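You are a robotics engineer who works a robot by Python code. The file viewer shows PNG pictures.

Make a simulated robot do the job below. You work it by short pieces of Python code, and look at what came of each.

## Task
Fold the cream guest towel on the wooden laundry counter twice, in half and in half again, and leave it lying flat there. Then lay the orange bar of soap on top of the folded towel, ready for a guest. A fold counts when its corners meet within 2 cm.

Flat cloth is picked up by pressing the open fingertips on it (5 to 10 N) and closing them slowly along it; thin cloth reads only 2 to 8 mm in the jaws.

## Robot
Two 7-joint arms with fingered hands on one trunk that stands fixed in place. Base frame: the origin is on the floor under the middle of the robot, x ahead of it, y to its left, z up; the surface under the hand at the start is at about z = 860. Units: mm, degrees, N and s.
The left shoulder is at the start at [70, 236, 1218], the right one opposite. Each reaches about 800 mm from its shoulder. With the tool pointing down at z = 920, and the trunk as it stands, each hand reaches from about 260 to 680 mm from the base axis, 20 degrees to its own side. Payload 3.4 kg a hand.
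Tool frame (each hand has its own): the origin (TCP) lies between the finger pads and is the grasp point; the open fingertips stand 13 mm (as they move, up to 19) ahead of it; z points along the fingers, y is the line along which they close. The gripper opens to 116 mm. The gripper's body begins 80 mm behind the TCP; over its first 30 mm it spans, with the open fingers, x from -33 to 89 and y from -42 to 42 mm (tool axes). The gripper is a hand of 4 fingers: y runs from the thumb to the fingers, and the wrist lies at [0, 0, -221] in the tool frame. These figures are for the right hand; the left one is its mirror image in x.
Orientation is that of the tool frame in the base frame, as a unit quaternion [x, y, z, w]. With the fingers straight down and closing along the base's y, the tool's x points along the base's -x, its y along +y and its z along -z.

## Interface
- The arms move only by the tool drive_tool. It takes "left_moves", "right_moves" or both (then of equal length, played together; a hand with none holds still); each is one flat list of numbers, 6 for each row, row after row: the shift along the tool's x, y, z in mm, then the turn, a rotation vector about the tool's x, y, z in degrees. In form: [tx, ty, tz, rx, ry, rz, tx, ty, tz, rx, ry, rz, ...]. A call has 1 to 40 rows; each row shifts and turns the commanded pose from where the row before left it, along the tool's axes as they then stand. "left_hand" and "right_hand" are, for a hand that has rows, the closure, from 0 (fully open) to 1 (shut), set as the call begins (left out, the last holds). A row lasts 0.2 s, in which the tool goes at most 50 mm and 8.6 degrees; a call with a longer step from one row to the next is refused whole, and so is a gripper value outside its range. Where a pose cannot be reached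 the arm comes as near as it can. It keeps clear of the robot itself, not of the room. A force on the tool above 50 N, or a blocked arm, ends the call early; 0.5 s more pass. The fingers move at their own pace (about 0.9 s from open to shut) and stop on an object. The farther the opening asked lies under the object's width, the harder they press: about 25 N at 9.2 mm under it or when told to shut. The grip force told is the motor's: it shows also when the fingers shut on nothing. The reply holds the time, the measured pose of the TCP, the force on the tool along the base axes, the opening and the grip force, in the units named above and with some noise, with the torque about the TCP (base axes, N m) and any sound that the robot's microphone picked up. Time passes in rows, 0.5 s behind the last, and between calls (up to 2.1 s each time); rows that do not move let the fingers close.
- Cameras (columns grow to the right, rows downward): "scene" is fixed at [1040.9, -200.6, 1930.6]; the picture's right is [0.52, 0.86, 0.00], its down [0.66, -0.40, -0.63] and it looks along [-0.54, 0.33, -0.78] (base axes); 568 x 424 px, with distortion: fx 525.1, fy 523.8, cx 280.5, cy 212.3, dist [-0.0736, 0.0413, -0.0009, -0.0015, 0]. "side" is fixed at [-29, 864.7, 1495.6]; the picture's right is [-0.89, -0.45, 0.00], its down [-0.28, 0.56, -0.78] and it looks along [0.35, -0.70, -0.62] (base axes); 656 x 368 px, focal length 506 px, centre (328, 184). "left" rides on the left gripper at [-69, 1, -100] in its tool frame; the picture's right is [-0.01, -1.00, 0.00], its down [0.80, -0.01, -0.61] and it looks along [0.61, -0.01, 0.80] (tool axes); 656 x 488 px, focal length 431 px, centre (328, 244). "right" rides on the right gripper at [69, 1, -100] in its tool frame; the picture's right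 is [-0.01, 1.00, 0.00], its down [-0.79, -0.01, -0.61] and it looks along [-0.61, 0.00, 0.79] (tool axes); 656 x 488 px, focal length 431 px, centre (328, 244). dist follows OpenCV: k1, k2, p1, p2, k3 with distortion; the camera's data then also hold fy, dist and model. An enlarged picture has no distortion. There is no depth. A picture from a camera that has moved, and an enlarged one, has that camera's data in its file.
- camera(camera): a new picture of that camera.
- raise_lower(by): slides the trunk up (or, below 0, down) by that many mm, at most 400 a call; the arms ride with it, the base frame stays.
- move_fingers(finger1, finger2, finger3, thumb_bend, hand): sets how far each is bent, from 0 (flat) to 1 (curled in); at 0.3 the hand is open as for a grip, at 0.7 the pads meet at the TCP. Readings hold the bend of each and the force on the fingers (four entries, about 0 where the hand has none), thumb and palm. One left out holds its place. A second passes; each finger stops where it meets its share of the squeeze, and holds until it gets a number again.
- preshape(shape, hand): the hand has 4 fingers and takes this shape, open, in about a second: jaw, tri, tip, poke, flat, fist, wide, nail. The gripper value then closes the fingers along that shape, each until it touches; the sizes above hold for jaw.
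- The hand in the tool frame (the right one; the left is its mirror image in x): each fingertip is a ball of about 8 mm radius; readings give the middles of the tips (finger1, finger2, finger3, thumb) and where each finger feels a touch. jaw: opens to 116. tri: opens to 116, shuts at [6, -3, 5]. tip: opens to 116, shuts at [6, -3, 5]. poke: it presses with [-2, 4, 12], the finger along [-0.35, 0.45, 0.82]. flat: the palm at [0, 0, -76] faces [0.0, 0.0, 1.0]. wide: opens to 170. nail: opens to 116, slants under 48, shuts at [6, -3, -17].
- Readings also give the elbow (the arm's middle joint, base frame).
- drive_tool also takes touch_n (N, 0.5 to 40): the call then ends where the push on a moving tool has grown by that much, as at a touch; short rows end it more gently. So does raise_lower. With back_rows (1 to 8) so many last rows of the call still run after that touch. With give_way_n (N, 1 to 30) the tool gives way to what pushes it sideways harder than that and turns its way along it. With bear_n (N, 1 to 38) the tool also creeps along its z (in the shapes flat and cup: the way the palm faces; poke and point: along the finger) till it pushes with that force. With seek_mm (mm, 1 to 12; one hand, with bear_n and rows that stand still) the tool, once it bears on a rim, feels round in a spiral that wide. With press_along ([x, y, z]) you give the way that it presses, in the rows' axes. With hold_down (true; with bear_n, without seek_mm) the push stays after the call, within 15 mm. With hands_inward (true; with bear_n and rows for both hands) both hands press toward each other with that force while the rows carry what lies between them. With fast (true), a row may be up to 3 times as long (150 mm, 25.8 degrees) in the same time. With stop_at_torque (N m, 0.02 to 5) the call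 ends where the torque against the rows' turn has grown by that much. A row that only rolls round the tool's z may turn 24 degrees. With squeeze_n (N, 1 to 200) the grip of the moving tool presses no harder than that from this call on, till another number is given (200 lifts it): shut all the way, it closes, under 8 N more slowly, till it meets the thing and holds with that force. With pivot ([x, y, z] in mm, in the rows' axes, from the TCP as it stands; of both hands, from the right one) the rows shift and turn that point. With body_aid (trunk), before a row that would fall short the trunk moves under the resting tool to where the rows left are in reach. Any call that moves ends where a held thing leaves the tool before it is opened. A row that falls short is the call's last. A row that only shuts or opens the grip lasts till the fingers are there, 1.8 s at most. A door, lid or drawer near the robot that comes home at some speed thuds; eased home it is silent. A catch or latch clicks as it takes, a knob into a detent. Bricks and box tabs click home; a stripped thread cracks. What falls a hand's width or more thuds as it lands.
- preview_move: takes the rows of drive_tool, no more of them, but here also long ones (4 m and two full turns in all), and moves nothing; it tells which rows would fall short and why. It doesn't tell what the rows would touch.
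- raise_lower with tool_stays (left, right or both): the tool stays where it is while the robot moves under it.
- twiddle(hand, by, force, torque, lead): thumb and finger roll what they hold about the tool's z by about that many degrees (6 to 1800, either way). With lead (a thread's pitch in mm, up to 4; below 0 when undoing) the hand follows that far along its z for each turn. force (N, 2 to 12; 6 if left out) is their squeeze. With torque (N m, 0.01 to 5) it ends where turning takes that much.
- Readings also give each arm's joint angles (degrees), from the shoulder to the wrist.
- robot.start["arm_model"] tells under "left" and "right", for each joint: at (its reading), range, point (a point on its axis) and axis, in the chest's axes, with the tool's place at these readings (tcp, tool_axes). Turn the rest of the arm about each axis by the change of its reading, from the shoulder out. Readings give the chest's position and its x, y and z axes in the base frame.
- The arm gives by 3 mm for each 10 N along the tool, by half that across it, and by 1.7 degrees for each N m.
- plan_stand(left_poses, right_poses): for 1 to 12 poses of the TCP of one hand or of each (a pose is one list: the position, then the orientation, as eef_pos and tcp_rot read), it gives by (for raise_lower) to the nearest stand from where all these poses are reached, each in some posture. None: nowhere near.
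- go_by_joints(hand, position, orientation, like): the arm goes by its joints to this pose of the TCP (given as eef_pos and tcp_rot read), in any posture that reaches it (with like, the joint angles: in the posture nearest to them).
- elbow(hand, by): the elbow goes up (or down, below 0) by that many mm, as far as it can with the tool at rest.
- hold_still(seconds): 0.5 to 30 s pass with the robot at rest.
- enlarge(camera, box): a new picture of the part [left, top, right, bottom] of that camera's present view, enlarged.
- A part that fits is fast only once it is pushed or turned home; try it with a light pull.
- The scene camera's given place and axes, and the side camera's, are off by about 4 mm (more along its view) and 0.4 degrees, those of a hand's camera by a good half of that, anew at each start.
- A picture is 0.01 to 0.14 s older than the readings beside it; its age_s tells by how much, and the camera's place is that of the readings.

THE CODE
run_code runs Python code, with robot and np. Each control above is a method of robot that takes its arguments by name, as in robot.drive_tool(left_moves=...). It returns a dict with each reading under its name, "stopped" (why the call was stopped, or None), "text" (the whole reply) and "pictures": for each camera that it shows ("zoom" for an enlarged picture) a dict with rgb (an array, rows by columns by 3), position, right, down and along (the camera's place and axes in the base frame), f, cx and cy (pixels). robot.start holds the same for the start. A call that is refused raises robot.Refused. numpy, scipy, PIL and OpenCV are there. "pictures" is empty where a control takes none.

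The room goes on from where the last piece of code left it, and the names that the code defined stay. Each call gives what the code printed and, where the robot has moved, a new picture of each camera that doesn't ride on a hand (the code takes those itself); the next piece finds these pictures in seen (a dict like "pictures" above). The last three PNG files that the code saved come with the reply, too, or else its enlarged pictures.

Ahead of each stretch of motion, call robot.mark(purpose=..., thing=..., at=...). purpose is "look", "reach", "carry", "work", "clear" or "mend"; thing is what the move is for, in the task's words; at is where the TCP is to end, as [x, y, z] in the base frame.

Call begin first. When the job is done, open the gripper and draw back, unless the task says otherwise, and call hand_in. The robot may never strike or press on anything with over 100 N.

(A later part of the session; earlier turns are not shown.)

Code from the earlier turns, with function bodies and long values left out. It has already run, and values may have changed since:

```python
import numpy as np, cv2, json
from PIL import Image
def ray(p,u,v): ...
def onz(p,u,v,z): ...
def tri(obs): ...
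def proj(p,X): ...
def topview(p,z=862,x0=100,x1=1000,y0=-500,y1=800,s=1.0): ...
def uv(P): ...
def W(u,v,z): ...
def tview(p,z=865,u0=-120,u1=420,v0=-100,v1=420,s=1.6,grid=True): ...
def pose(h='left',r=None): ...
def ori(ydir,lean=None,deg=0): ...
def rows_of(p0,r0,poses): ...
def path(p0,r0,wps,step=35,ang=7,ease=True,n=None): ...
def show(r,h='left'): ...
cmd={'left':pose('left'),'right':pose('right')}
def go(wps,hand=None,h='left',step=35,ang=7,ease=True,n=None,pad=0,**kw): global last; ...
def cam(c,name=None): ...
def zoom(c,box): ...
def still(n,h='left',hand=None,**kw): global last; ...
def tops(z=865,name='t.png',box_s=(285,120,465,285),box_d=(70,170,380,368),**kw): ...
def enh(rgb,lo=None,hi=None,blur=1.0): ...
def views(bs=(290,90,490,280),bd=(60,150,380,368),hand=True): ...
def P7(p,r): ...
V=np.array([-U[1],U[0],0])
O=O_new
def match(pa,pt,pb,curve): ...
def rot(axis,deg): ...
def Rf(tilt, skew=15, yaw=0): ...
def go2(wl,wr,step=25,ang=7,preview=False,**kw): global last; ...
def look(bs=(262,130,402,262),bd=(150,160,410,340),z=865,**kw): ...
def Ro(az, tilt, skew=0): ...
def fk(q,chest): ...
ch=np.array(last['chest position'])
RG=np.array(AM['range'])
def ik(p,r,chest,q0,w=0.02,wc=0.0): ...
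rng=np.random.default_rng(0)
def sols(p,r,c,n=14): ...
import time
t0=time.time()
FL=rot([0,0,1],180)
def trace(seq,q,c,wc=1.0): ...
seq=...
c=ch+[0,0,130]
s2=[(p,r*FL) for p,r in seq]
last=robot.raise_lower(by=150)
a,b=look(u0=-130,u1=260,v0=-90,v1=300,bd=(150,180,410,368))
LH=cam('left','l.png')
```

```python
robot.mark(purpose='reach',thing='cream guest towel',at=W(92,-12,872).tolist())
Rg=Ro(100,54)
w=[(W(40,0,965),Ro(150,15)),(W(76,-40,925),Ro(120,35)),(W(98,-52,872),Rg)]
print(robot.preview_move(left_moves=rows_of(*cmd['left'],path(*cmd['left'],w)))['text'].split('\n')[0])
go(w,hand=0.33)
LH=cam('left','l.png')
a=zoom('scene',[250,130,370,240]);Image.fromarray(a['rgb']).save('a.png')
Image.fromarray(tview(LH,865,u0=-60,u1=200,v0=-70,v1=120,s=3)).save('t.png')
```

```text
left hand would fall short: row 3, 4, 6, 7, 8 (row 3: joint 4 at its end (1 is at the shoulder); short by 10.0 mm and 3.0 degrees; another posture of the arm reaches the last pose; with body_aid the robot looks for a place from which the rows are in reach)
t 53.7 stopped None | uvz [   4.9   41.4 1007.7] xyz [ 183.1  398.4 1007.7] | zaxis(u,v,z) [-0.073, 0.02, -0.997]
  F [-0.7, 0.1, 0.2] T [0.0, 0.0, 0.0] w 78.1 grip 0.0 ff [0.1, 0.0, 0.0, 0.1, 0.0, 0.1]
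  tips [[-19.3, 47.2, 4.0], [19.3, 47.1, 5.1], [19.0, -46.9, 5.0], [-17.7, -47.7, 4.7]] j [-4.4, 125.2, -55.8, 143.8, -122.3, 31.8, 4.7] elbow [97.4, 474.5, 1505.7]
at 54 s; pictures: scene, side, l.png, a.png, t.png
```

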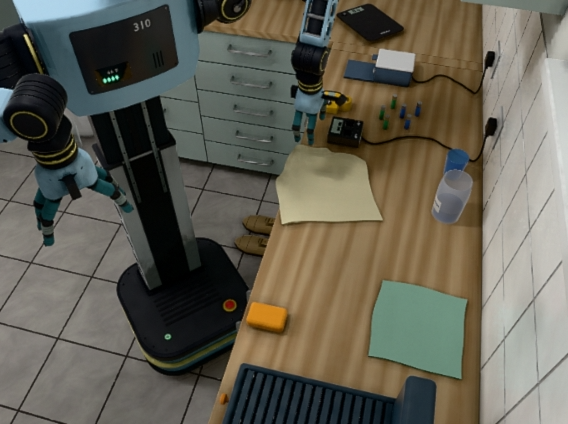

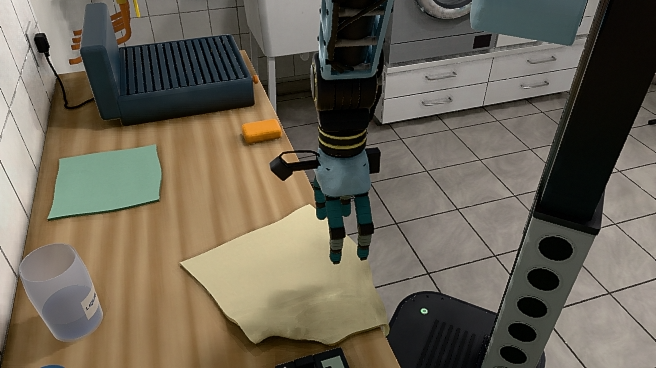

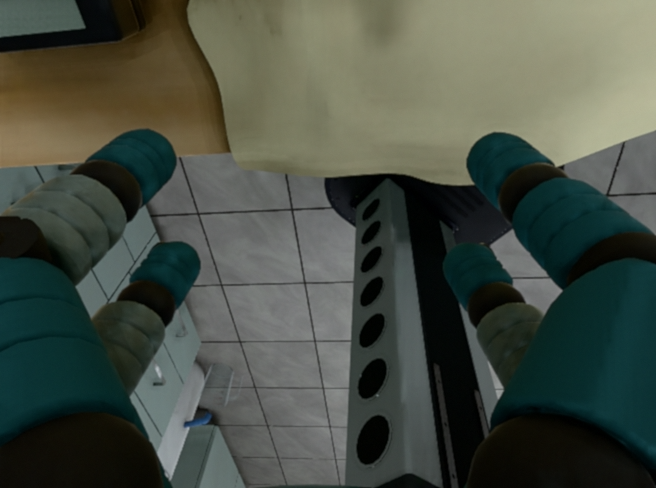

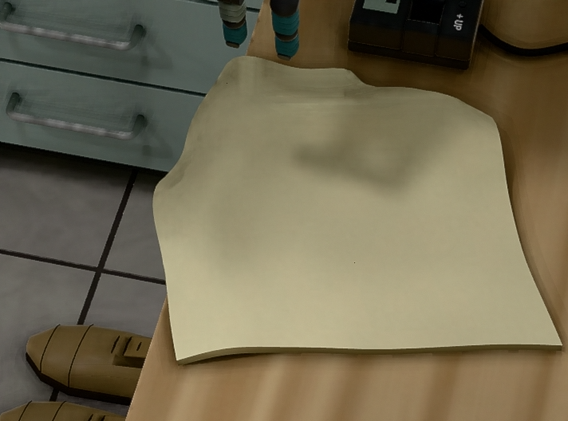

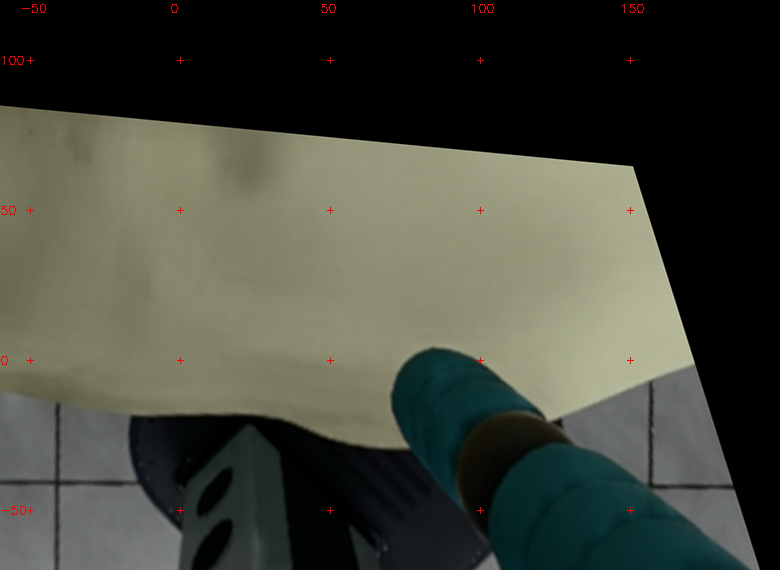

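```python
print(last['text'][-500:])
cmd['left']=pose('left')
def pv(w,h='left',**k):
    return robot.preview_move(**{h+'_moves':rows_of(*cmd[h],path(*cmd[h],w,**k))})['text'].split('\n')[0]
_go=go
def go(w,hand=None,h='left',step=35,ang=7,ease=True,n=None,pad=0,force=False,**kw):
    t=pv(w,h,step=step,ang=ang,ease=ease,n=n)
    if 'every row' not in t and not force: raise RuntimeError(t)
    r=_go(w,hand,h,step,ang,ease,n,pad,**kw)
    if np.linalg.norm(pose(h)[0]-cmd[h][0])>8: print('OFF TARGET',r['text'][-300:]);cmd[h]=pose(h)
    return r
for w in ([(W(30,35,950),Ro(160,8)),(W(70,-25,920),Ro(125,32)),(W(98,-52,872),Rg)],
          [(W(40,30,950),Ro(150,10)),(W(80,-25,915),Ro(120,35)),(W(98,-52,872),Rg)]):
    print(pv(w))
```

```text
[0.3, 0.3, 0.3, 0.3]
right_finger forces: [0.1, 0.1, 0.1, 0.0, 0.1, 0.1]
right_fingertips: [[19.2, 66.2, 5.6], [-19.2, 66.1, 4.8], [-19.0, -65.4, 5.0], [18.6, -66.4, 4.8]]
right_joint angles: [106.0, 54.6, -85.8, 112.6, -74.5, 102.2, 150.0]
right_elbow: [245.5, -442.6, 1421.3]
left joints allow a turn about the tool's z of: [230.0, -180.0]
trunk travel left (down, up): [-875.0, 65.0]
chest position: [1.4, 1.9, 1367.2]
chest axes: [[1.0, 0.0, -0.0019], [0.0, 1.0, -0.0005], [0.0019, 0.0005, 1.0]]
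every row is in reach
every row is in reach
at 54 s; pictures: scene, side
```

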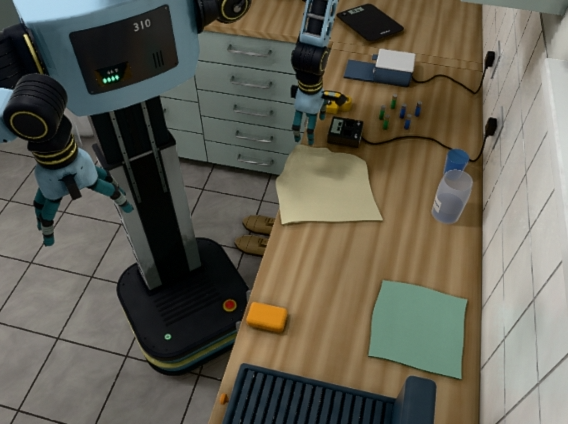

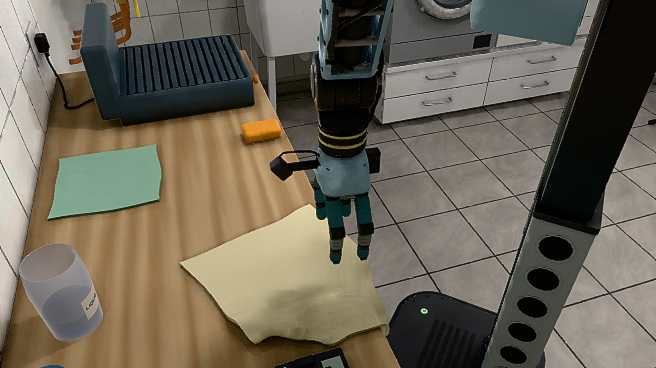

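```python
go([(W(40,30,950),Ro(150,10)),(W(80,-25,915),Ro(120,35)),(W(97,-48,874),Rg)])
LH=cam('left','l.png')
a=zoom('scene',[230,130,350,240]);Image.fromarray(a['rgb']).save('a.png')
b=zoom('side',[300,220,480,350]);Image.fromarray(b['rgb']).save('b.png')
```

```text
t 57.4 stopped None | uvz [ 96.7 -49.  873.2] xyz [184.9 269.6 873.2] | zaxis(u,v,z) [-0.139, 0.802, -0.582]
  F [-0.2, 0.0, -0.3] T [-0.01, 0.01, 0.0] w 77.8 grip 0.1 ff [0.0, 0.1, 0.1, 0.0, 0.1, 0.1]
  tips [[-19.3, 47.2, 4.0], [19.3, 47.1, 5.1], [19.0, -46.9, 5.0], [-17.7, -47.7, 4.7]] j [46.9, 19.9, -143.1, 108.7, -156.2, 115.4, 8.1] elbow [247.8, 312.5, 1172.8]
at 57 s; pictures: scene, side, l.png, a.png, b.png
```

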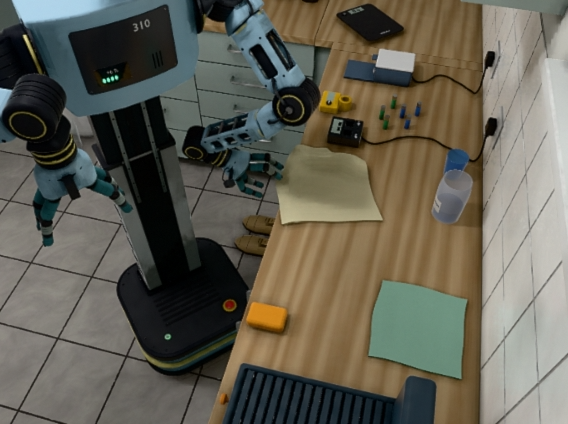

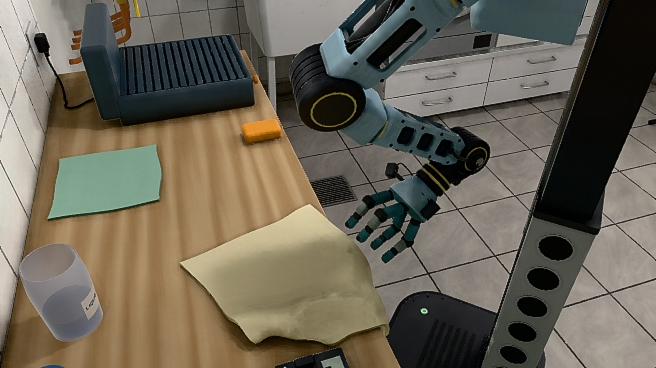

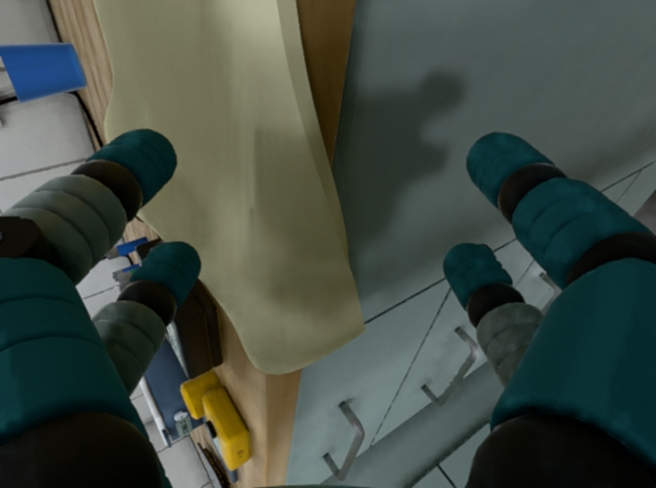

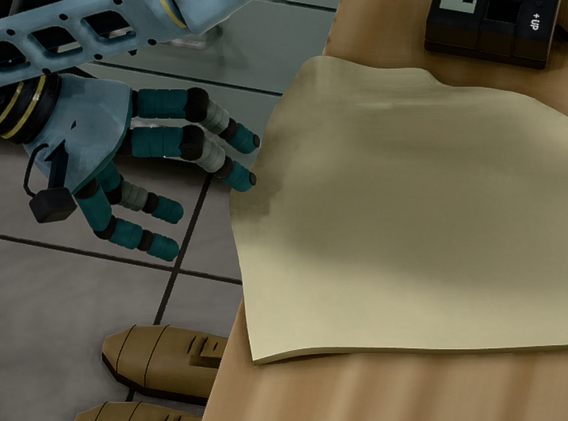

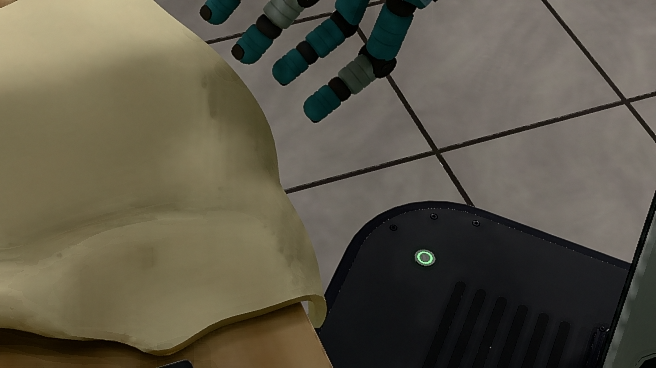

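```python
cur=[(252,362),(245,300),(240,265),(234,235),(230,205),(232,190),(245,165),(262,135)]
for pt in [(277,0),(283,50),(294,100),(310,150),(327,200),(342,245)]:
    print(pt,match(LH,pt,a,cur))
# counter slab: lower front edge, assuming v=0
def onv(p,x,y,v):
    o,d=ray(p,x,y);t=(v-(o-O)@V)/(d@V);return uv(o+t*d)
for pt in [(356,0),(345,80),(334,160),(300,372),(288,480)]: print('slab',onv(LH,*pt,0))
for pt in [(266,378),(265,480)]: print('top',onv(LH,*pt,0),uv(onz(LH,*pt,861)))
p,q=pose();print([uv(p+q.apply(t)) for t in last['left_fingertips']])
```

```text
(277, 0) (array([141.2,  -6.2, 866.4]), 0.1, array([237.8, 254.1]))
(283, 50) (array([129.8, -10.9, 866.8]), 0.0, array([235.1, 240.7]))
(294, 100) (array([116.6, -15.8, 865.2]), 0.1, array([233. , 227.4]))
(310, 150) (array([101. , -21. , 861.2]), 0.0, array([231.2, 214. ]))
(327, 200) (array([ 81.6, -26.2, 855.4]), 0.0, array([230.8, 199. ]))
(342, 245) (array([ 56. , -28.5, 846. ]), 0.0, array([236.1, 182.1]))
slab [137.1   0.  833.4]
slab [110.5  -0.  833. ]
slab [ 75.4   0.  832.6]
slab [-106.4    0.   834.8]
slab [-365.5   -0.   829.9]
top [-86.9  -0.  862.8] [-93.8   3.1 861. ]
top [-306.3   -0.   860.7] [-304.    -0.6  861. ]
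[array([110.2, -15.4, 909.3]), array([ 72.1, -21.3, 908.5]), array([ 82.2, -75.1, 832.1]), array([118.5, -69.4, 831.7])]
at 57 s; pictures: none, as the robot has not moved
```

```python
go([(W(93,-30,859),Rg),(W(89,-6,859),Rg),(W(88,-4,868),Rg)],hand=0.62,step=14)
LH=cam('left','l0.png')
robot.mark(purpose='work',thing='cream guest towel',at=W(89,-10,872).tolist())
go([(W(89,-10,872),Rg)],hand=1.0,n=2,ease=False,pad=10,squeeze_n=7.5)
LH=cam('left','l.png')
b=zoom('side',[300,220,440,320]);Image.fromarray(b['rgb']).save('b.png')
```

```text
t 59.7 stopped None | uvz [ 88.5  -3.4 867. ] xyz [211.1 307.8 867. ] | zaxis(u,v,z) [-0.141, 0.8, -0.583]
  F [0.4, 0.1, -0.6] T [0.01, -0.05, 0.01] w 44.9 grip 0.0 ff [0.0, 0.0, 0.0, 0.1, 0.0, 0.1]
  tips [[-19.0, 29.7, 5.1], [19.2, 30.4, 4.5], [18.9, -29.9, 3.9], [-17.9, -29.9, 3.6]] j [52.2, 25.1, -146.9, 109.3, -158.5, 109.0, 6.6] elbow [252.5, 339.2, 1191.9]
t 62.2 stopped None | uvz [ 90.   -9.2 871.2] xyz [208.1 302.6 871.2] | zaxis(u,v,z) [-0.138, 0.803, -0.58]
  F [0.3, 0.2, 2.9] T [-0.03, -0.01, 0.01] w 0.5 grip 4.9 ff [0.0, 0.1, 0.0, 0.0, 0.9, 0.1]
  tips [[-18.2, 8.9, 5.6], [18.7, 2.4, 4.9], [17.5, -15.7, 3.9], [-18.1, -9.3, 4.8]] j [52.0, 24.6, -146.5, 110.2, -158.1, 110.4, 6.9] elbow [253.3, 337.1, 1190.6]
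at 63 s; pictures: scene, side, l0.png, l.png, b.png
```

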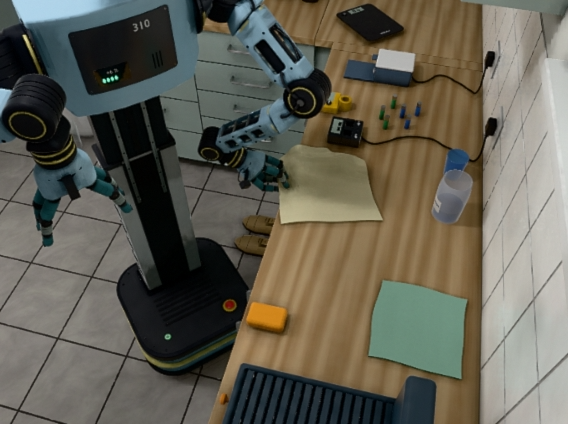

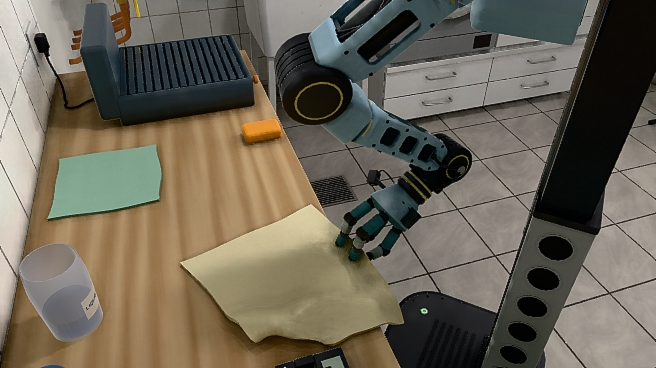

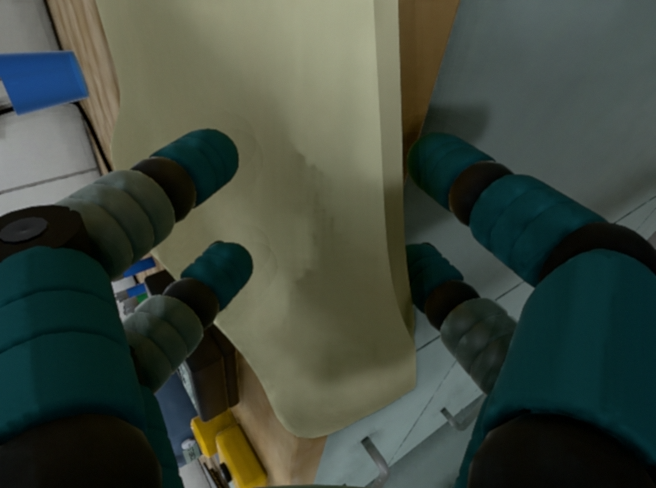

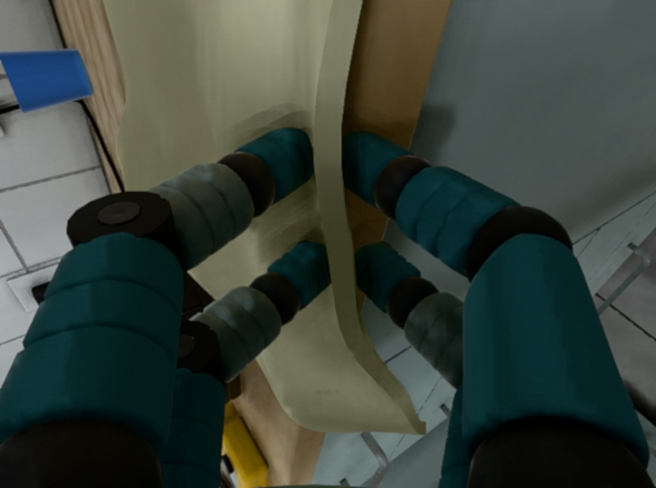

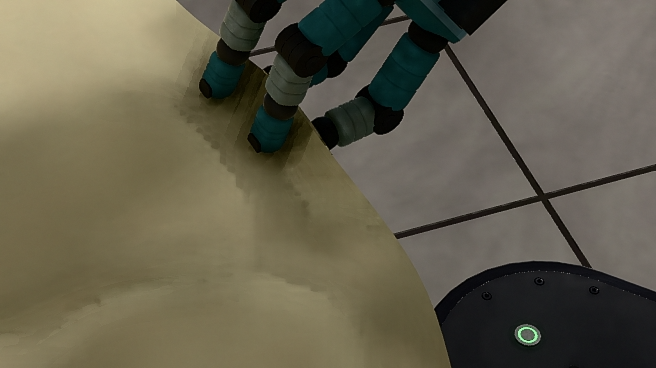

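```python
def tractrix(pts,az,L=220):
    out=[az]
    for p0_,p1_ in zip(pts[:-1],pts[1:]):
        d=(np.array(p1_,float)-p0_)/50
        for i in range(50):
            t=np.radians(az);n=np.array([-np.sin(t),np.cos(t)]);az-=np.degrees(d@n/L)
        out.append(az)
    return np.array(out)
pts=[(90,-10),(102,-24),(170,-15),(270,45),(415,118)]
print(tractrix(pts,110))
robot.mark(purpose='carry',thing='cream guest towel',at=W(415,118,910).tolist())
go([(W(102,-24,890),Ro(106,50)),(W(170,-15,912),Ro(124,40)),(W(270,45,912),Ro(148,28))],step=20,ang=5)
a,b=look(bs=(240,130,400,280),bd=(150,150,410,340),u0=-60,u1=400,v0=-120,v1=320,s=1.7)
```

```text
[110.  111.6 128.1 156.1 181.4]
t 66.0 stopped None | uvz [271.1  45.9 910.7] xyz [375.6 214.5 910.7] | zaxis(u,v,z) [-0.401, 0.248, -0.882]
  F [-0.1, 1.0, 0.6] T [0.01, 0.0, 0.0] w 0.2 grip 3.1 ff [0.1, 0.1, 0.0, 0.0, 0.0, 0.0]
  tips [[-19.0, 9.3, 6.2], [19.5, 2.0, 4.2], [19.2, -16.8, 4.4], [-18.0, -10.2, 6.5]] j [63.7, 32.2, -105.6, 94.1, -119.5, 91.8, -4.6] elbow [285.9, 359.8, 1253.4]
at 66 s; pictures: scene, side, a.png, b.png, t.png
```

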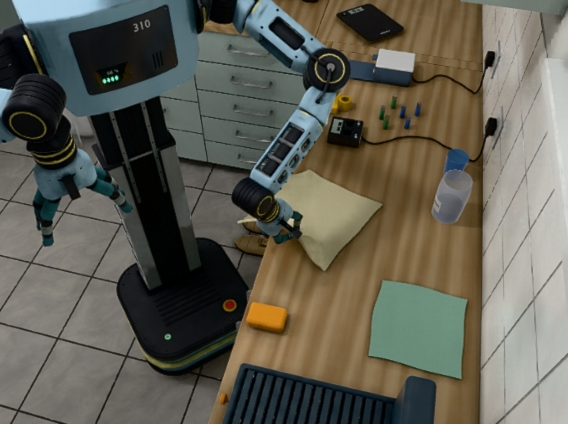

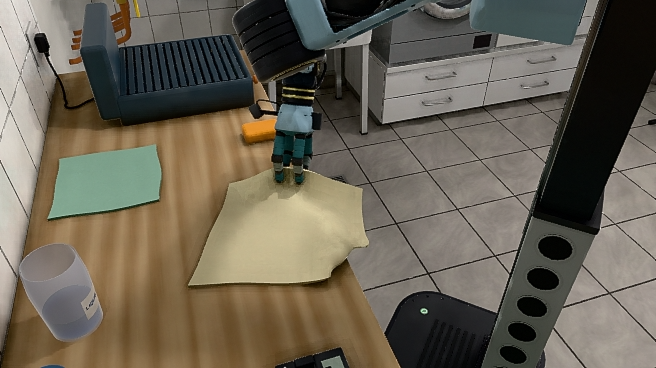

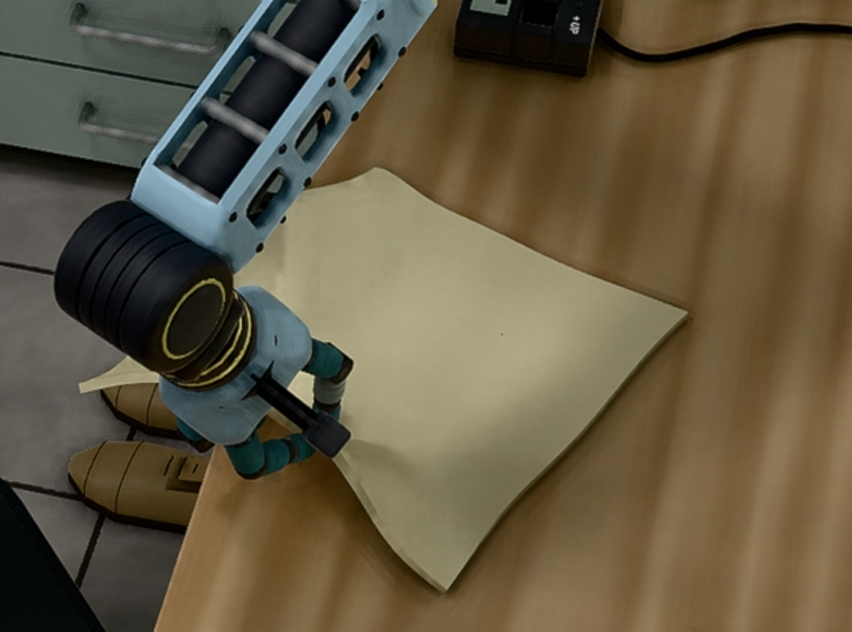

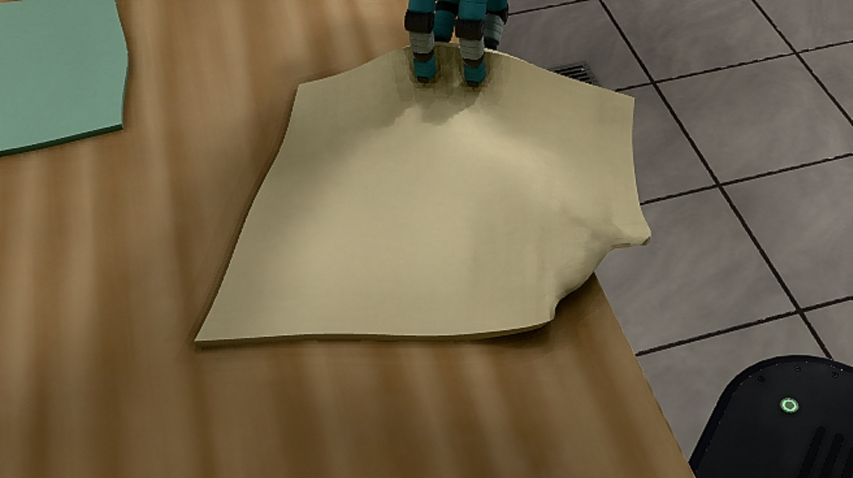

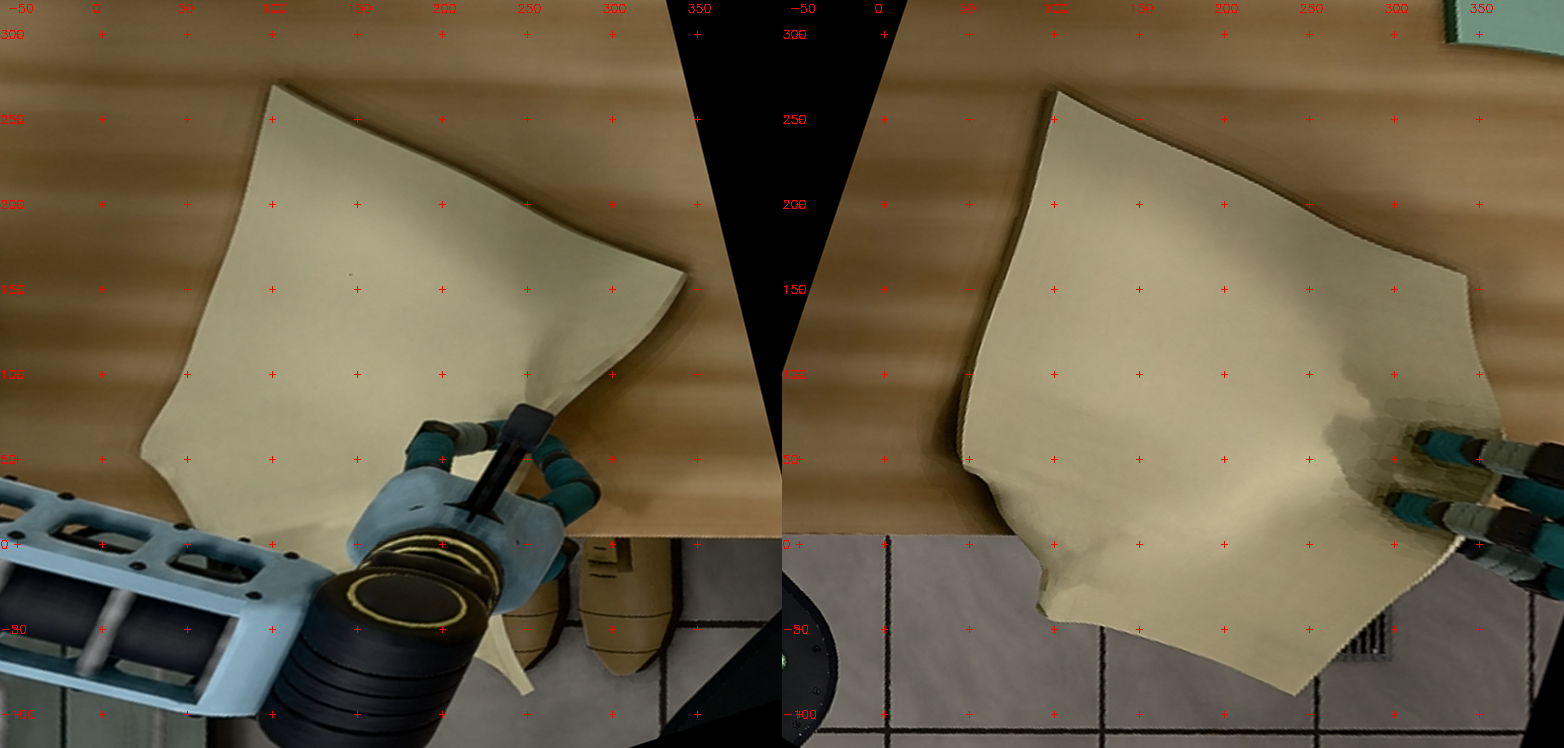

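```python
b=zoom('side',[280,215,400,300]);Image.fromarray(b['rgb']).save('b.png')
a=zoom('scene',[270,155,350,215]);Image.fromarray(a['rgb']).save('a.png')
LH=cam('left','l.png')
```

```text
at 66 s; pictures: b.png, a.png, l.png
```

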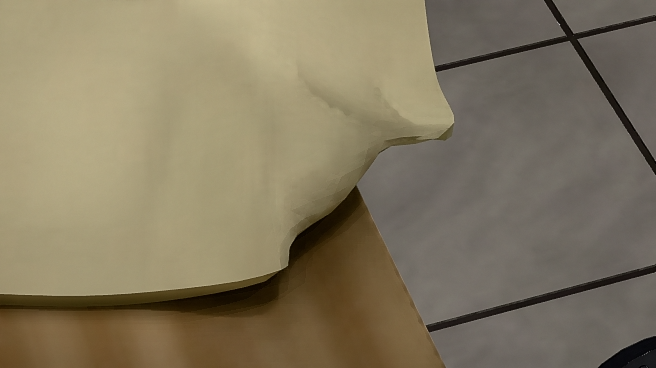

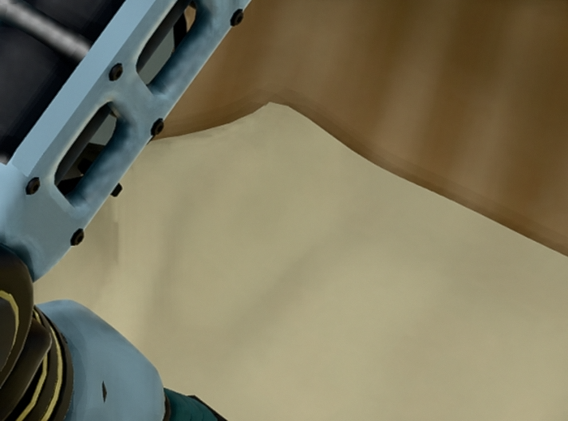

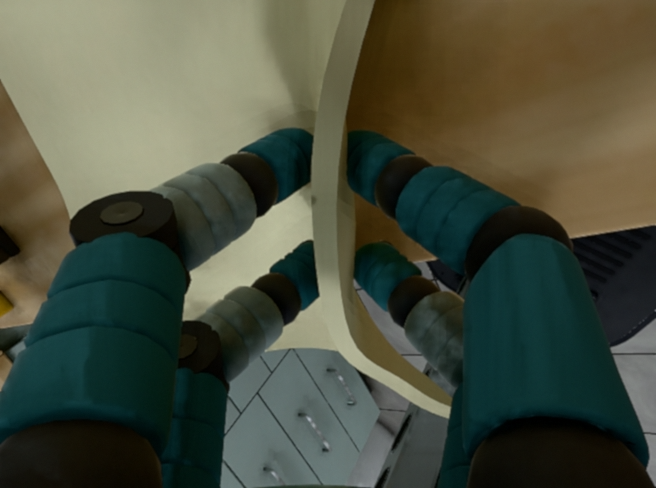

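```python
go([(W(345,80,912),Ro(163,22)),(W(415,116,910),Ro(174,16))],step=20,ang=5)
a,b=look(bs=(250,170,410,320),bd=(150,110,410,300),u0=60,u1=480,v0=-90,v1=320,s=1.8)
```

```text
t 69.6 stopped None | uvz [415.6 118.9 909.7] xyz [529.7 164.8 909.7] | zaxis(u,v,z) [-0.273, 0.03, -0.961]
  F [0.2, 0.6, 0.0] T [0.02, 0.03, 0.01] w 0.8 grip 4.0 ff [0.1, 0.0, 0.1, 0.0, 0.1, 0.0]
  tips [[-19.0, 7.0, 7.3], [20.0, 2.0, 4.2], [19.2, -16.8, 4.4], [-18.2, -10.4, 6.1]] j [64.3, 7.9, -91.8, 38.0, -107.2, 82.0, -16.3] elbow [318.4, 241.8, 1248.7]
at 70 s; pictures: scene, side, a.png, b.png, t.png
```

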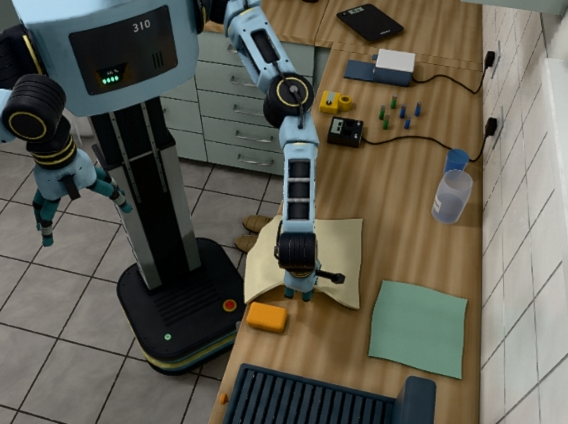

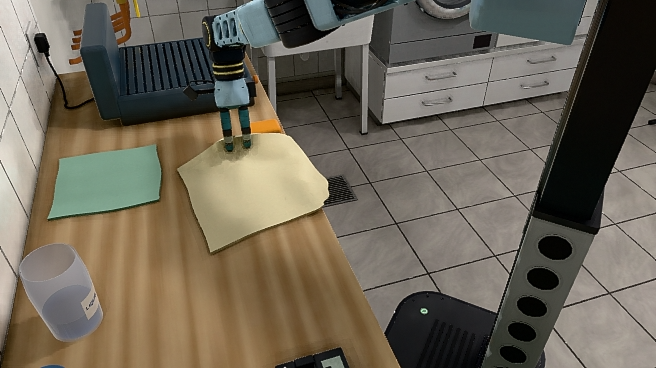

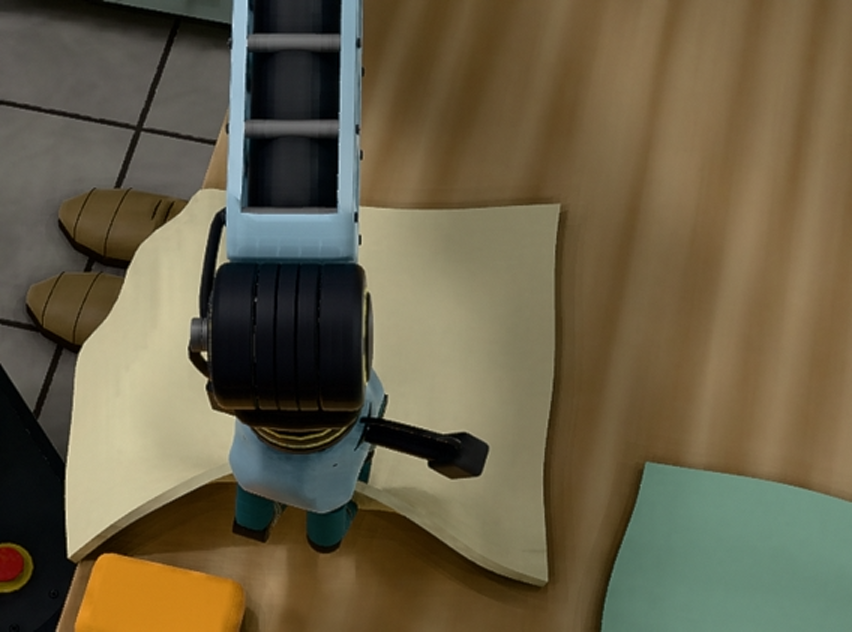

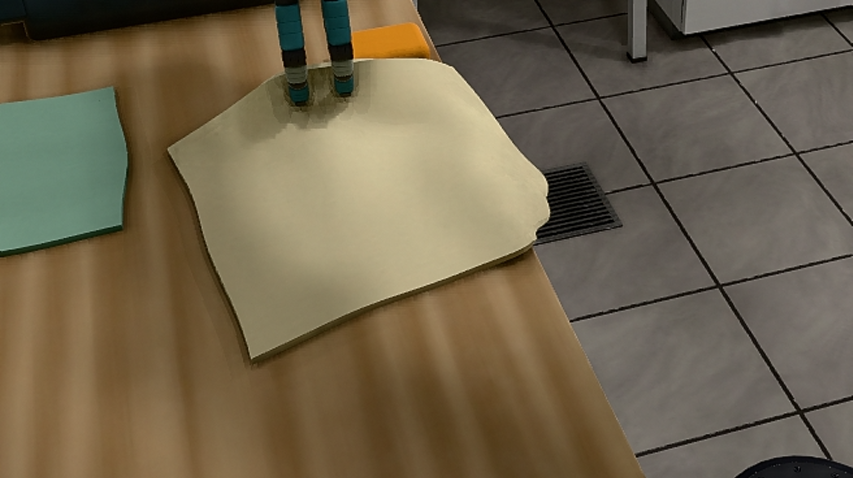

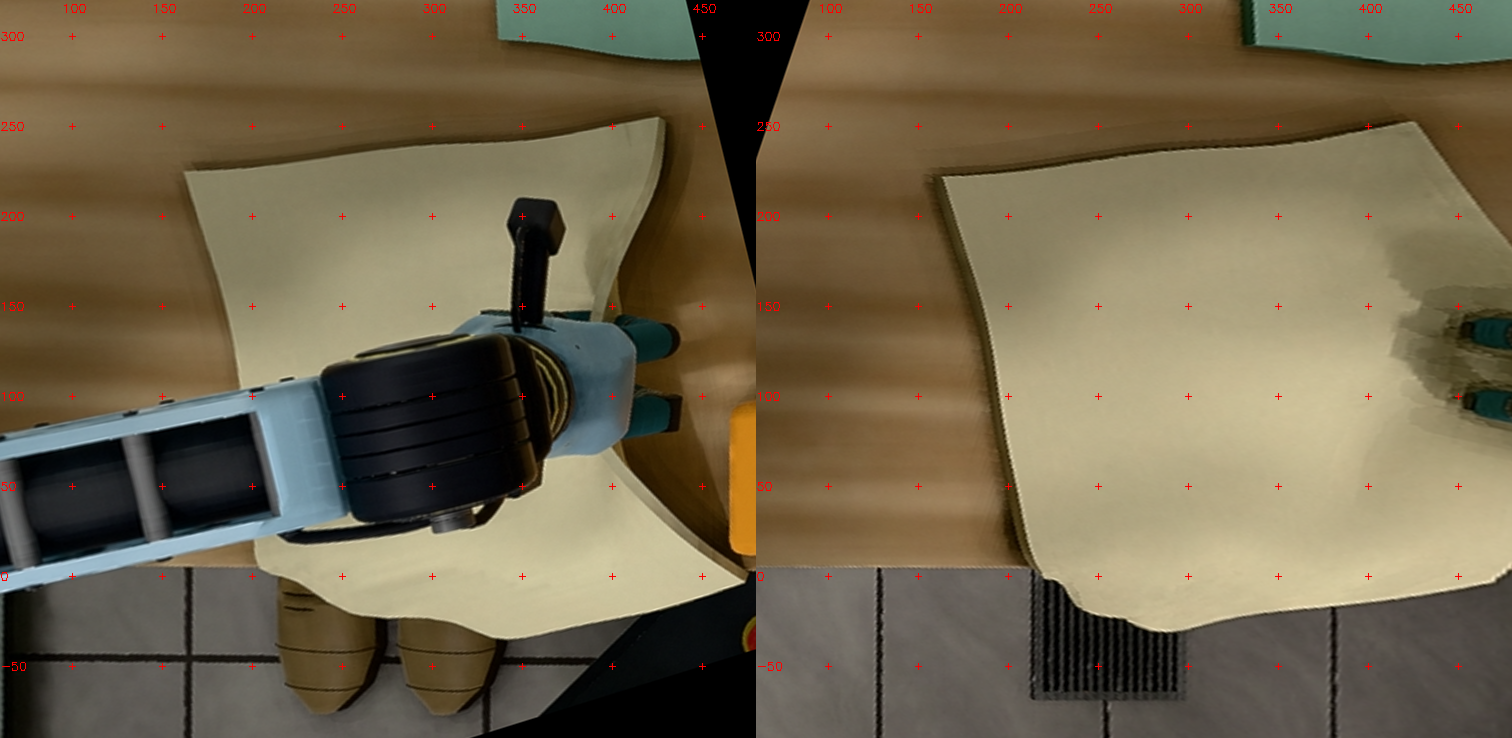

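```python
b=zoom('side',[270,165,370,225]);Image.fromarray(b['rgb']).save('b.png')
a=zoom('scene',[235,200,305,255]);Image.fromarray(a['rgb']).save('a.png')
LH=cam('left','l.png')
```

```text
at 70 s; pictures: b.png, a.png, l.png
```

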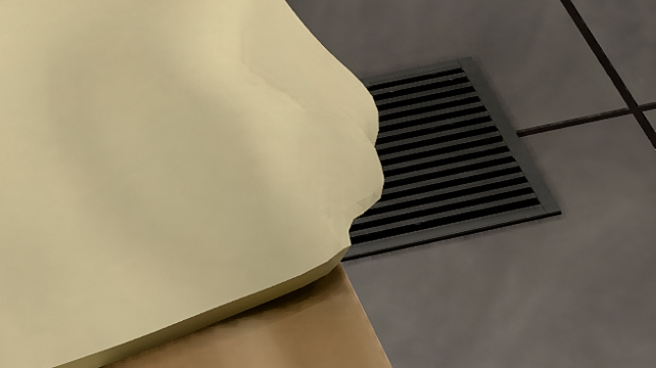

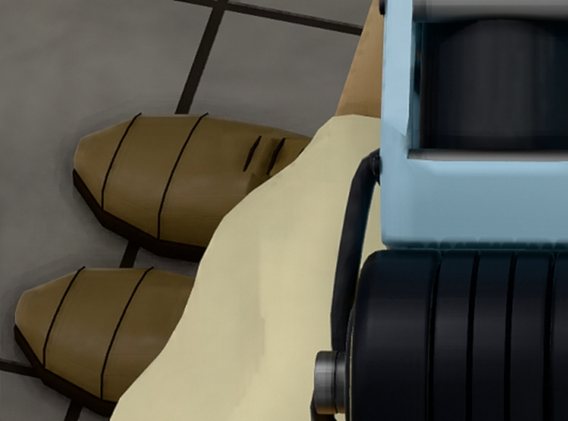

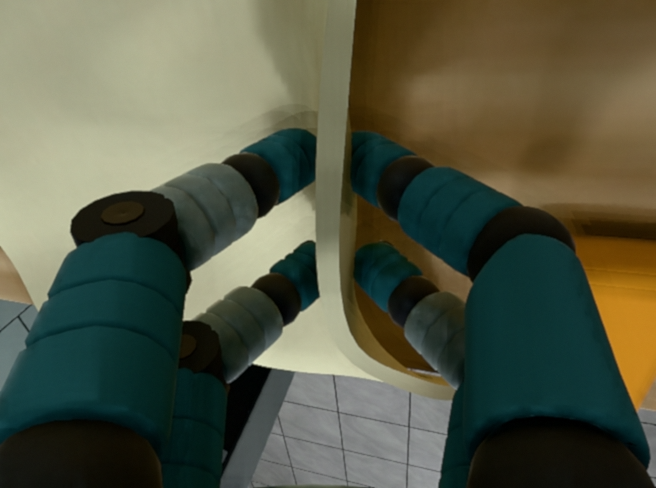

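```python
robot.mark(purpose='work',thing='cream guest towel',at=W(214,77,888).tolist())
go([(W(392,115,955),Ro(183,12,-4)),(W(338,104,998),Ro(189,0,-7))],step=18,ang=5)
a,b=look(bs=(240,170,400,320),bd=(150,90,410,280),u0=60,u1=480,v0=-90,v1=320,s=1.8)
LH=cam('left','l.png');Image.open('a.png').save('a.png');Image.open('b.png').save('b.png')
```

```text
t 71.9 stopped None | uvz [338.4 104.7 996.5] xyz [464.8 208.9 996.5] | zaxis(u,v,z) [-0.017, 0.121, -0.992]
  F [0.2, -0.3, -0.4] T [0.04, 0.0, 0.03] w 0.2 grip 3.6 ff [0.1, 0.0, 0.0, 0.0, 0.0, 0.0]
  tips [[-19.0, 7.0, 7.3], [20.0, 2.0, 4.2], [19.2, -16.8, 4.4], [-18.2, -10.4, 6.1]] j [67.4, 47.5, -88.9, 102.2, -115.3, 80.6, 22.0] elbow [259.0, 416.3, 1288.6]
at 73 s; pictures: scene, side, l.png, a.png, b.png
```

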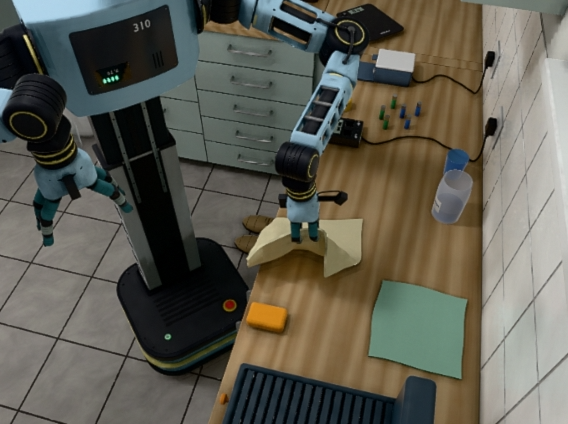

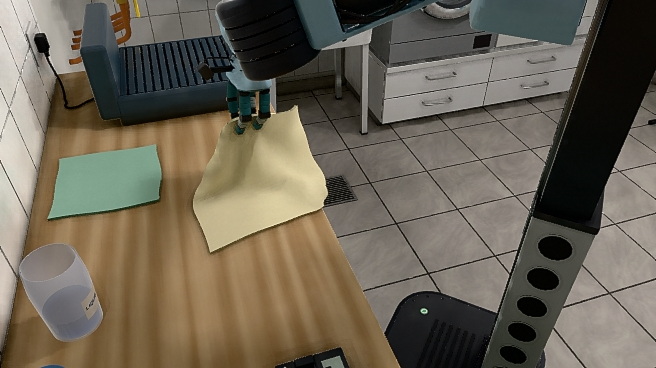

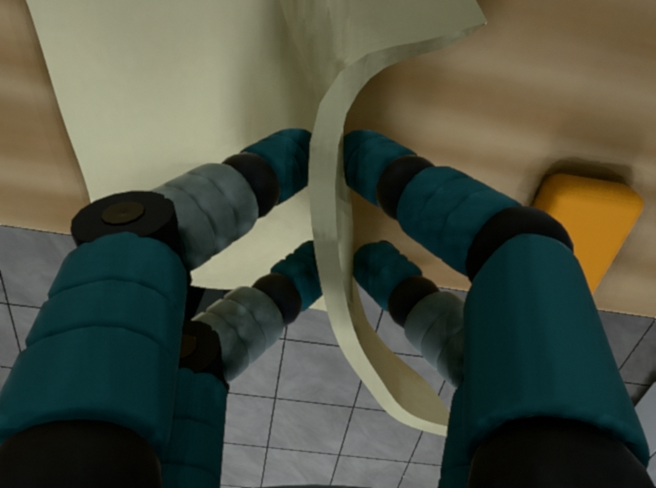

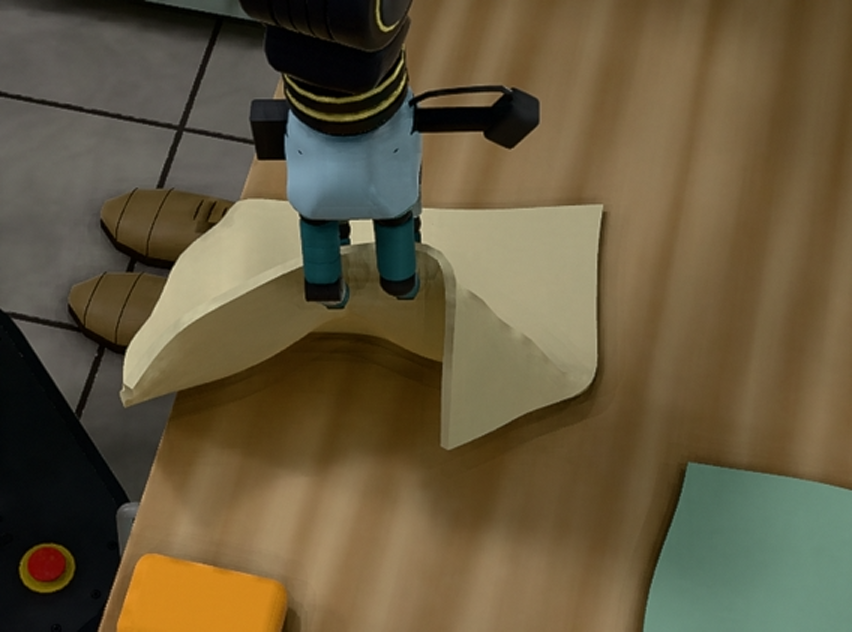

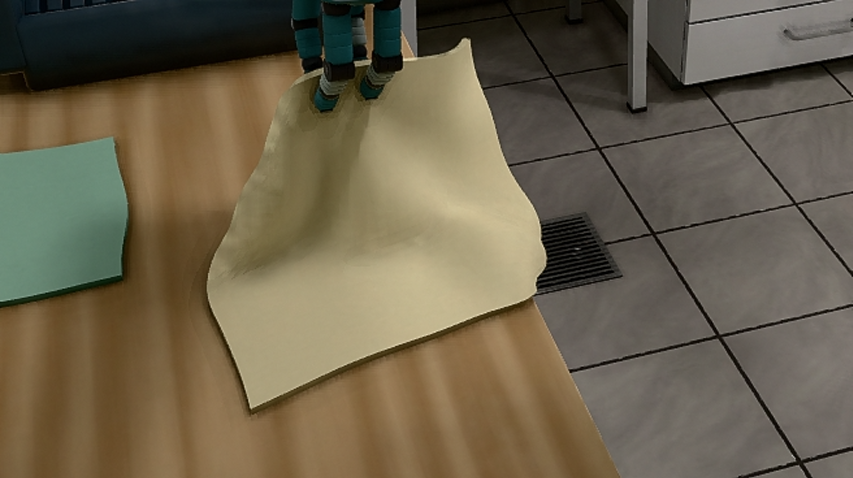

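```python
go([(W(285,93,980),Ro(190,-15,-7)),(W(238,83,940),Ro(190,-32,-7))],step=16,ang=5)
a,b=look(bs=(240,170,400,320),bd=(150,110,410,300),u0=60,u1=480,v0=-90,v1=320,s=1.8)
LH=cam('left','l.png');Image.open('a.png').save('a.png');Image.open('b.png').save('b.png')
```

```text
t 76.5 stopped None | uvz [239.5  83.3 939.2] xyz [379.4 263.3 939.2] | zaxis(u,v,z) [0.492, 0.214, -0.844]
  F [0.0, 0.2, 1.1] T [0.0, 0.0, 0.02] w 0.6 grip 2.9 ff [0.0, 0.0, 0.1, 0.0, 0.0, 0.1]
  tips [[-19.3, 6.7, 5.3], [18.6, 1.0, 3.6], [18.9, -17.9, 5.1], [-18.2, -10.4, 6.1]] j [24.6, 79.7, -74.6, 125.0, -163.9, 35.0, 46.2] elbow [106.8, 497.2, 1301.5]
at 76 s; pictures: scene, side, l.png, a.png, b.png
```

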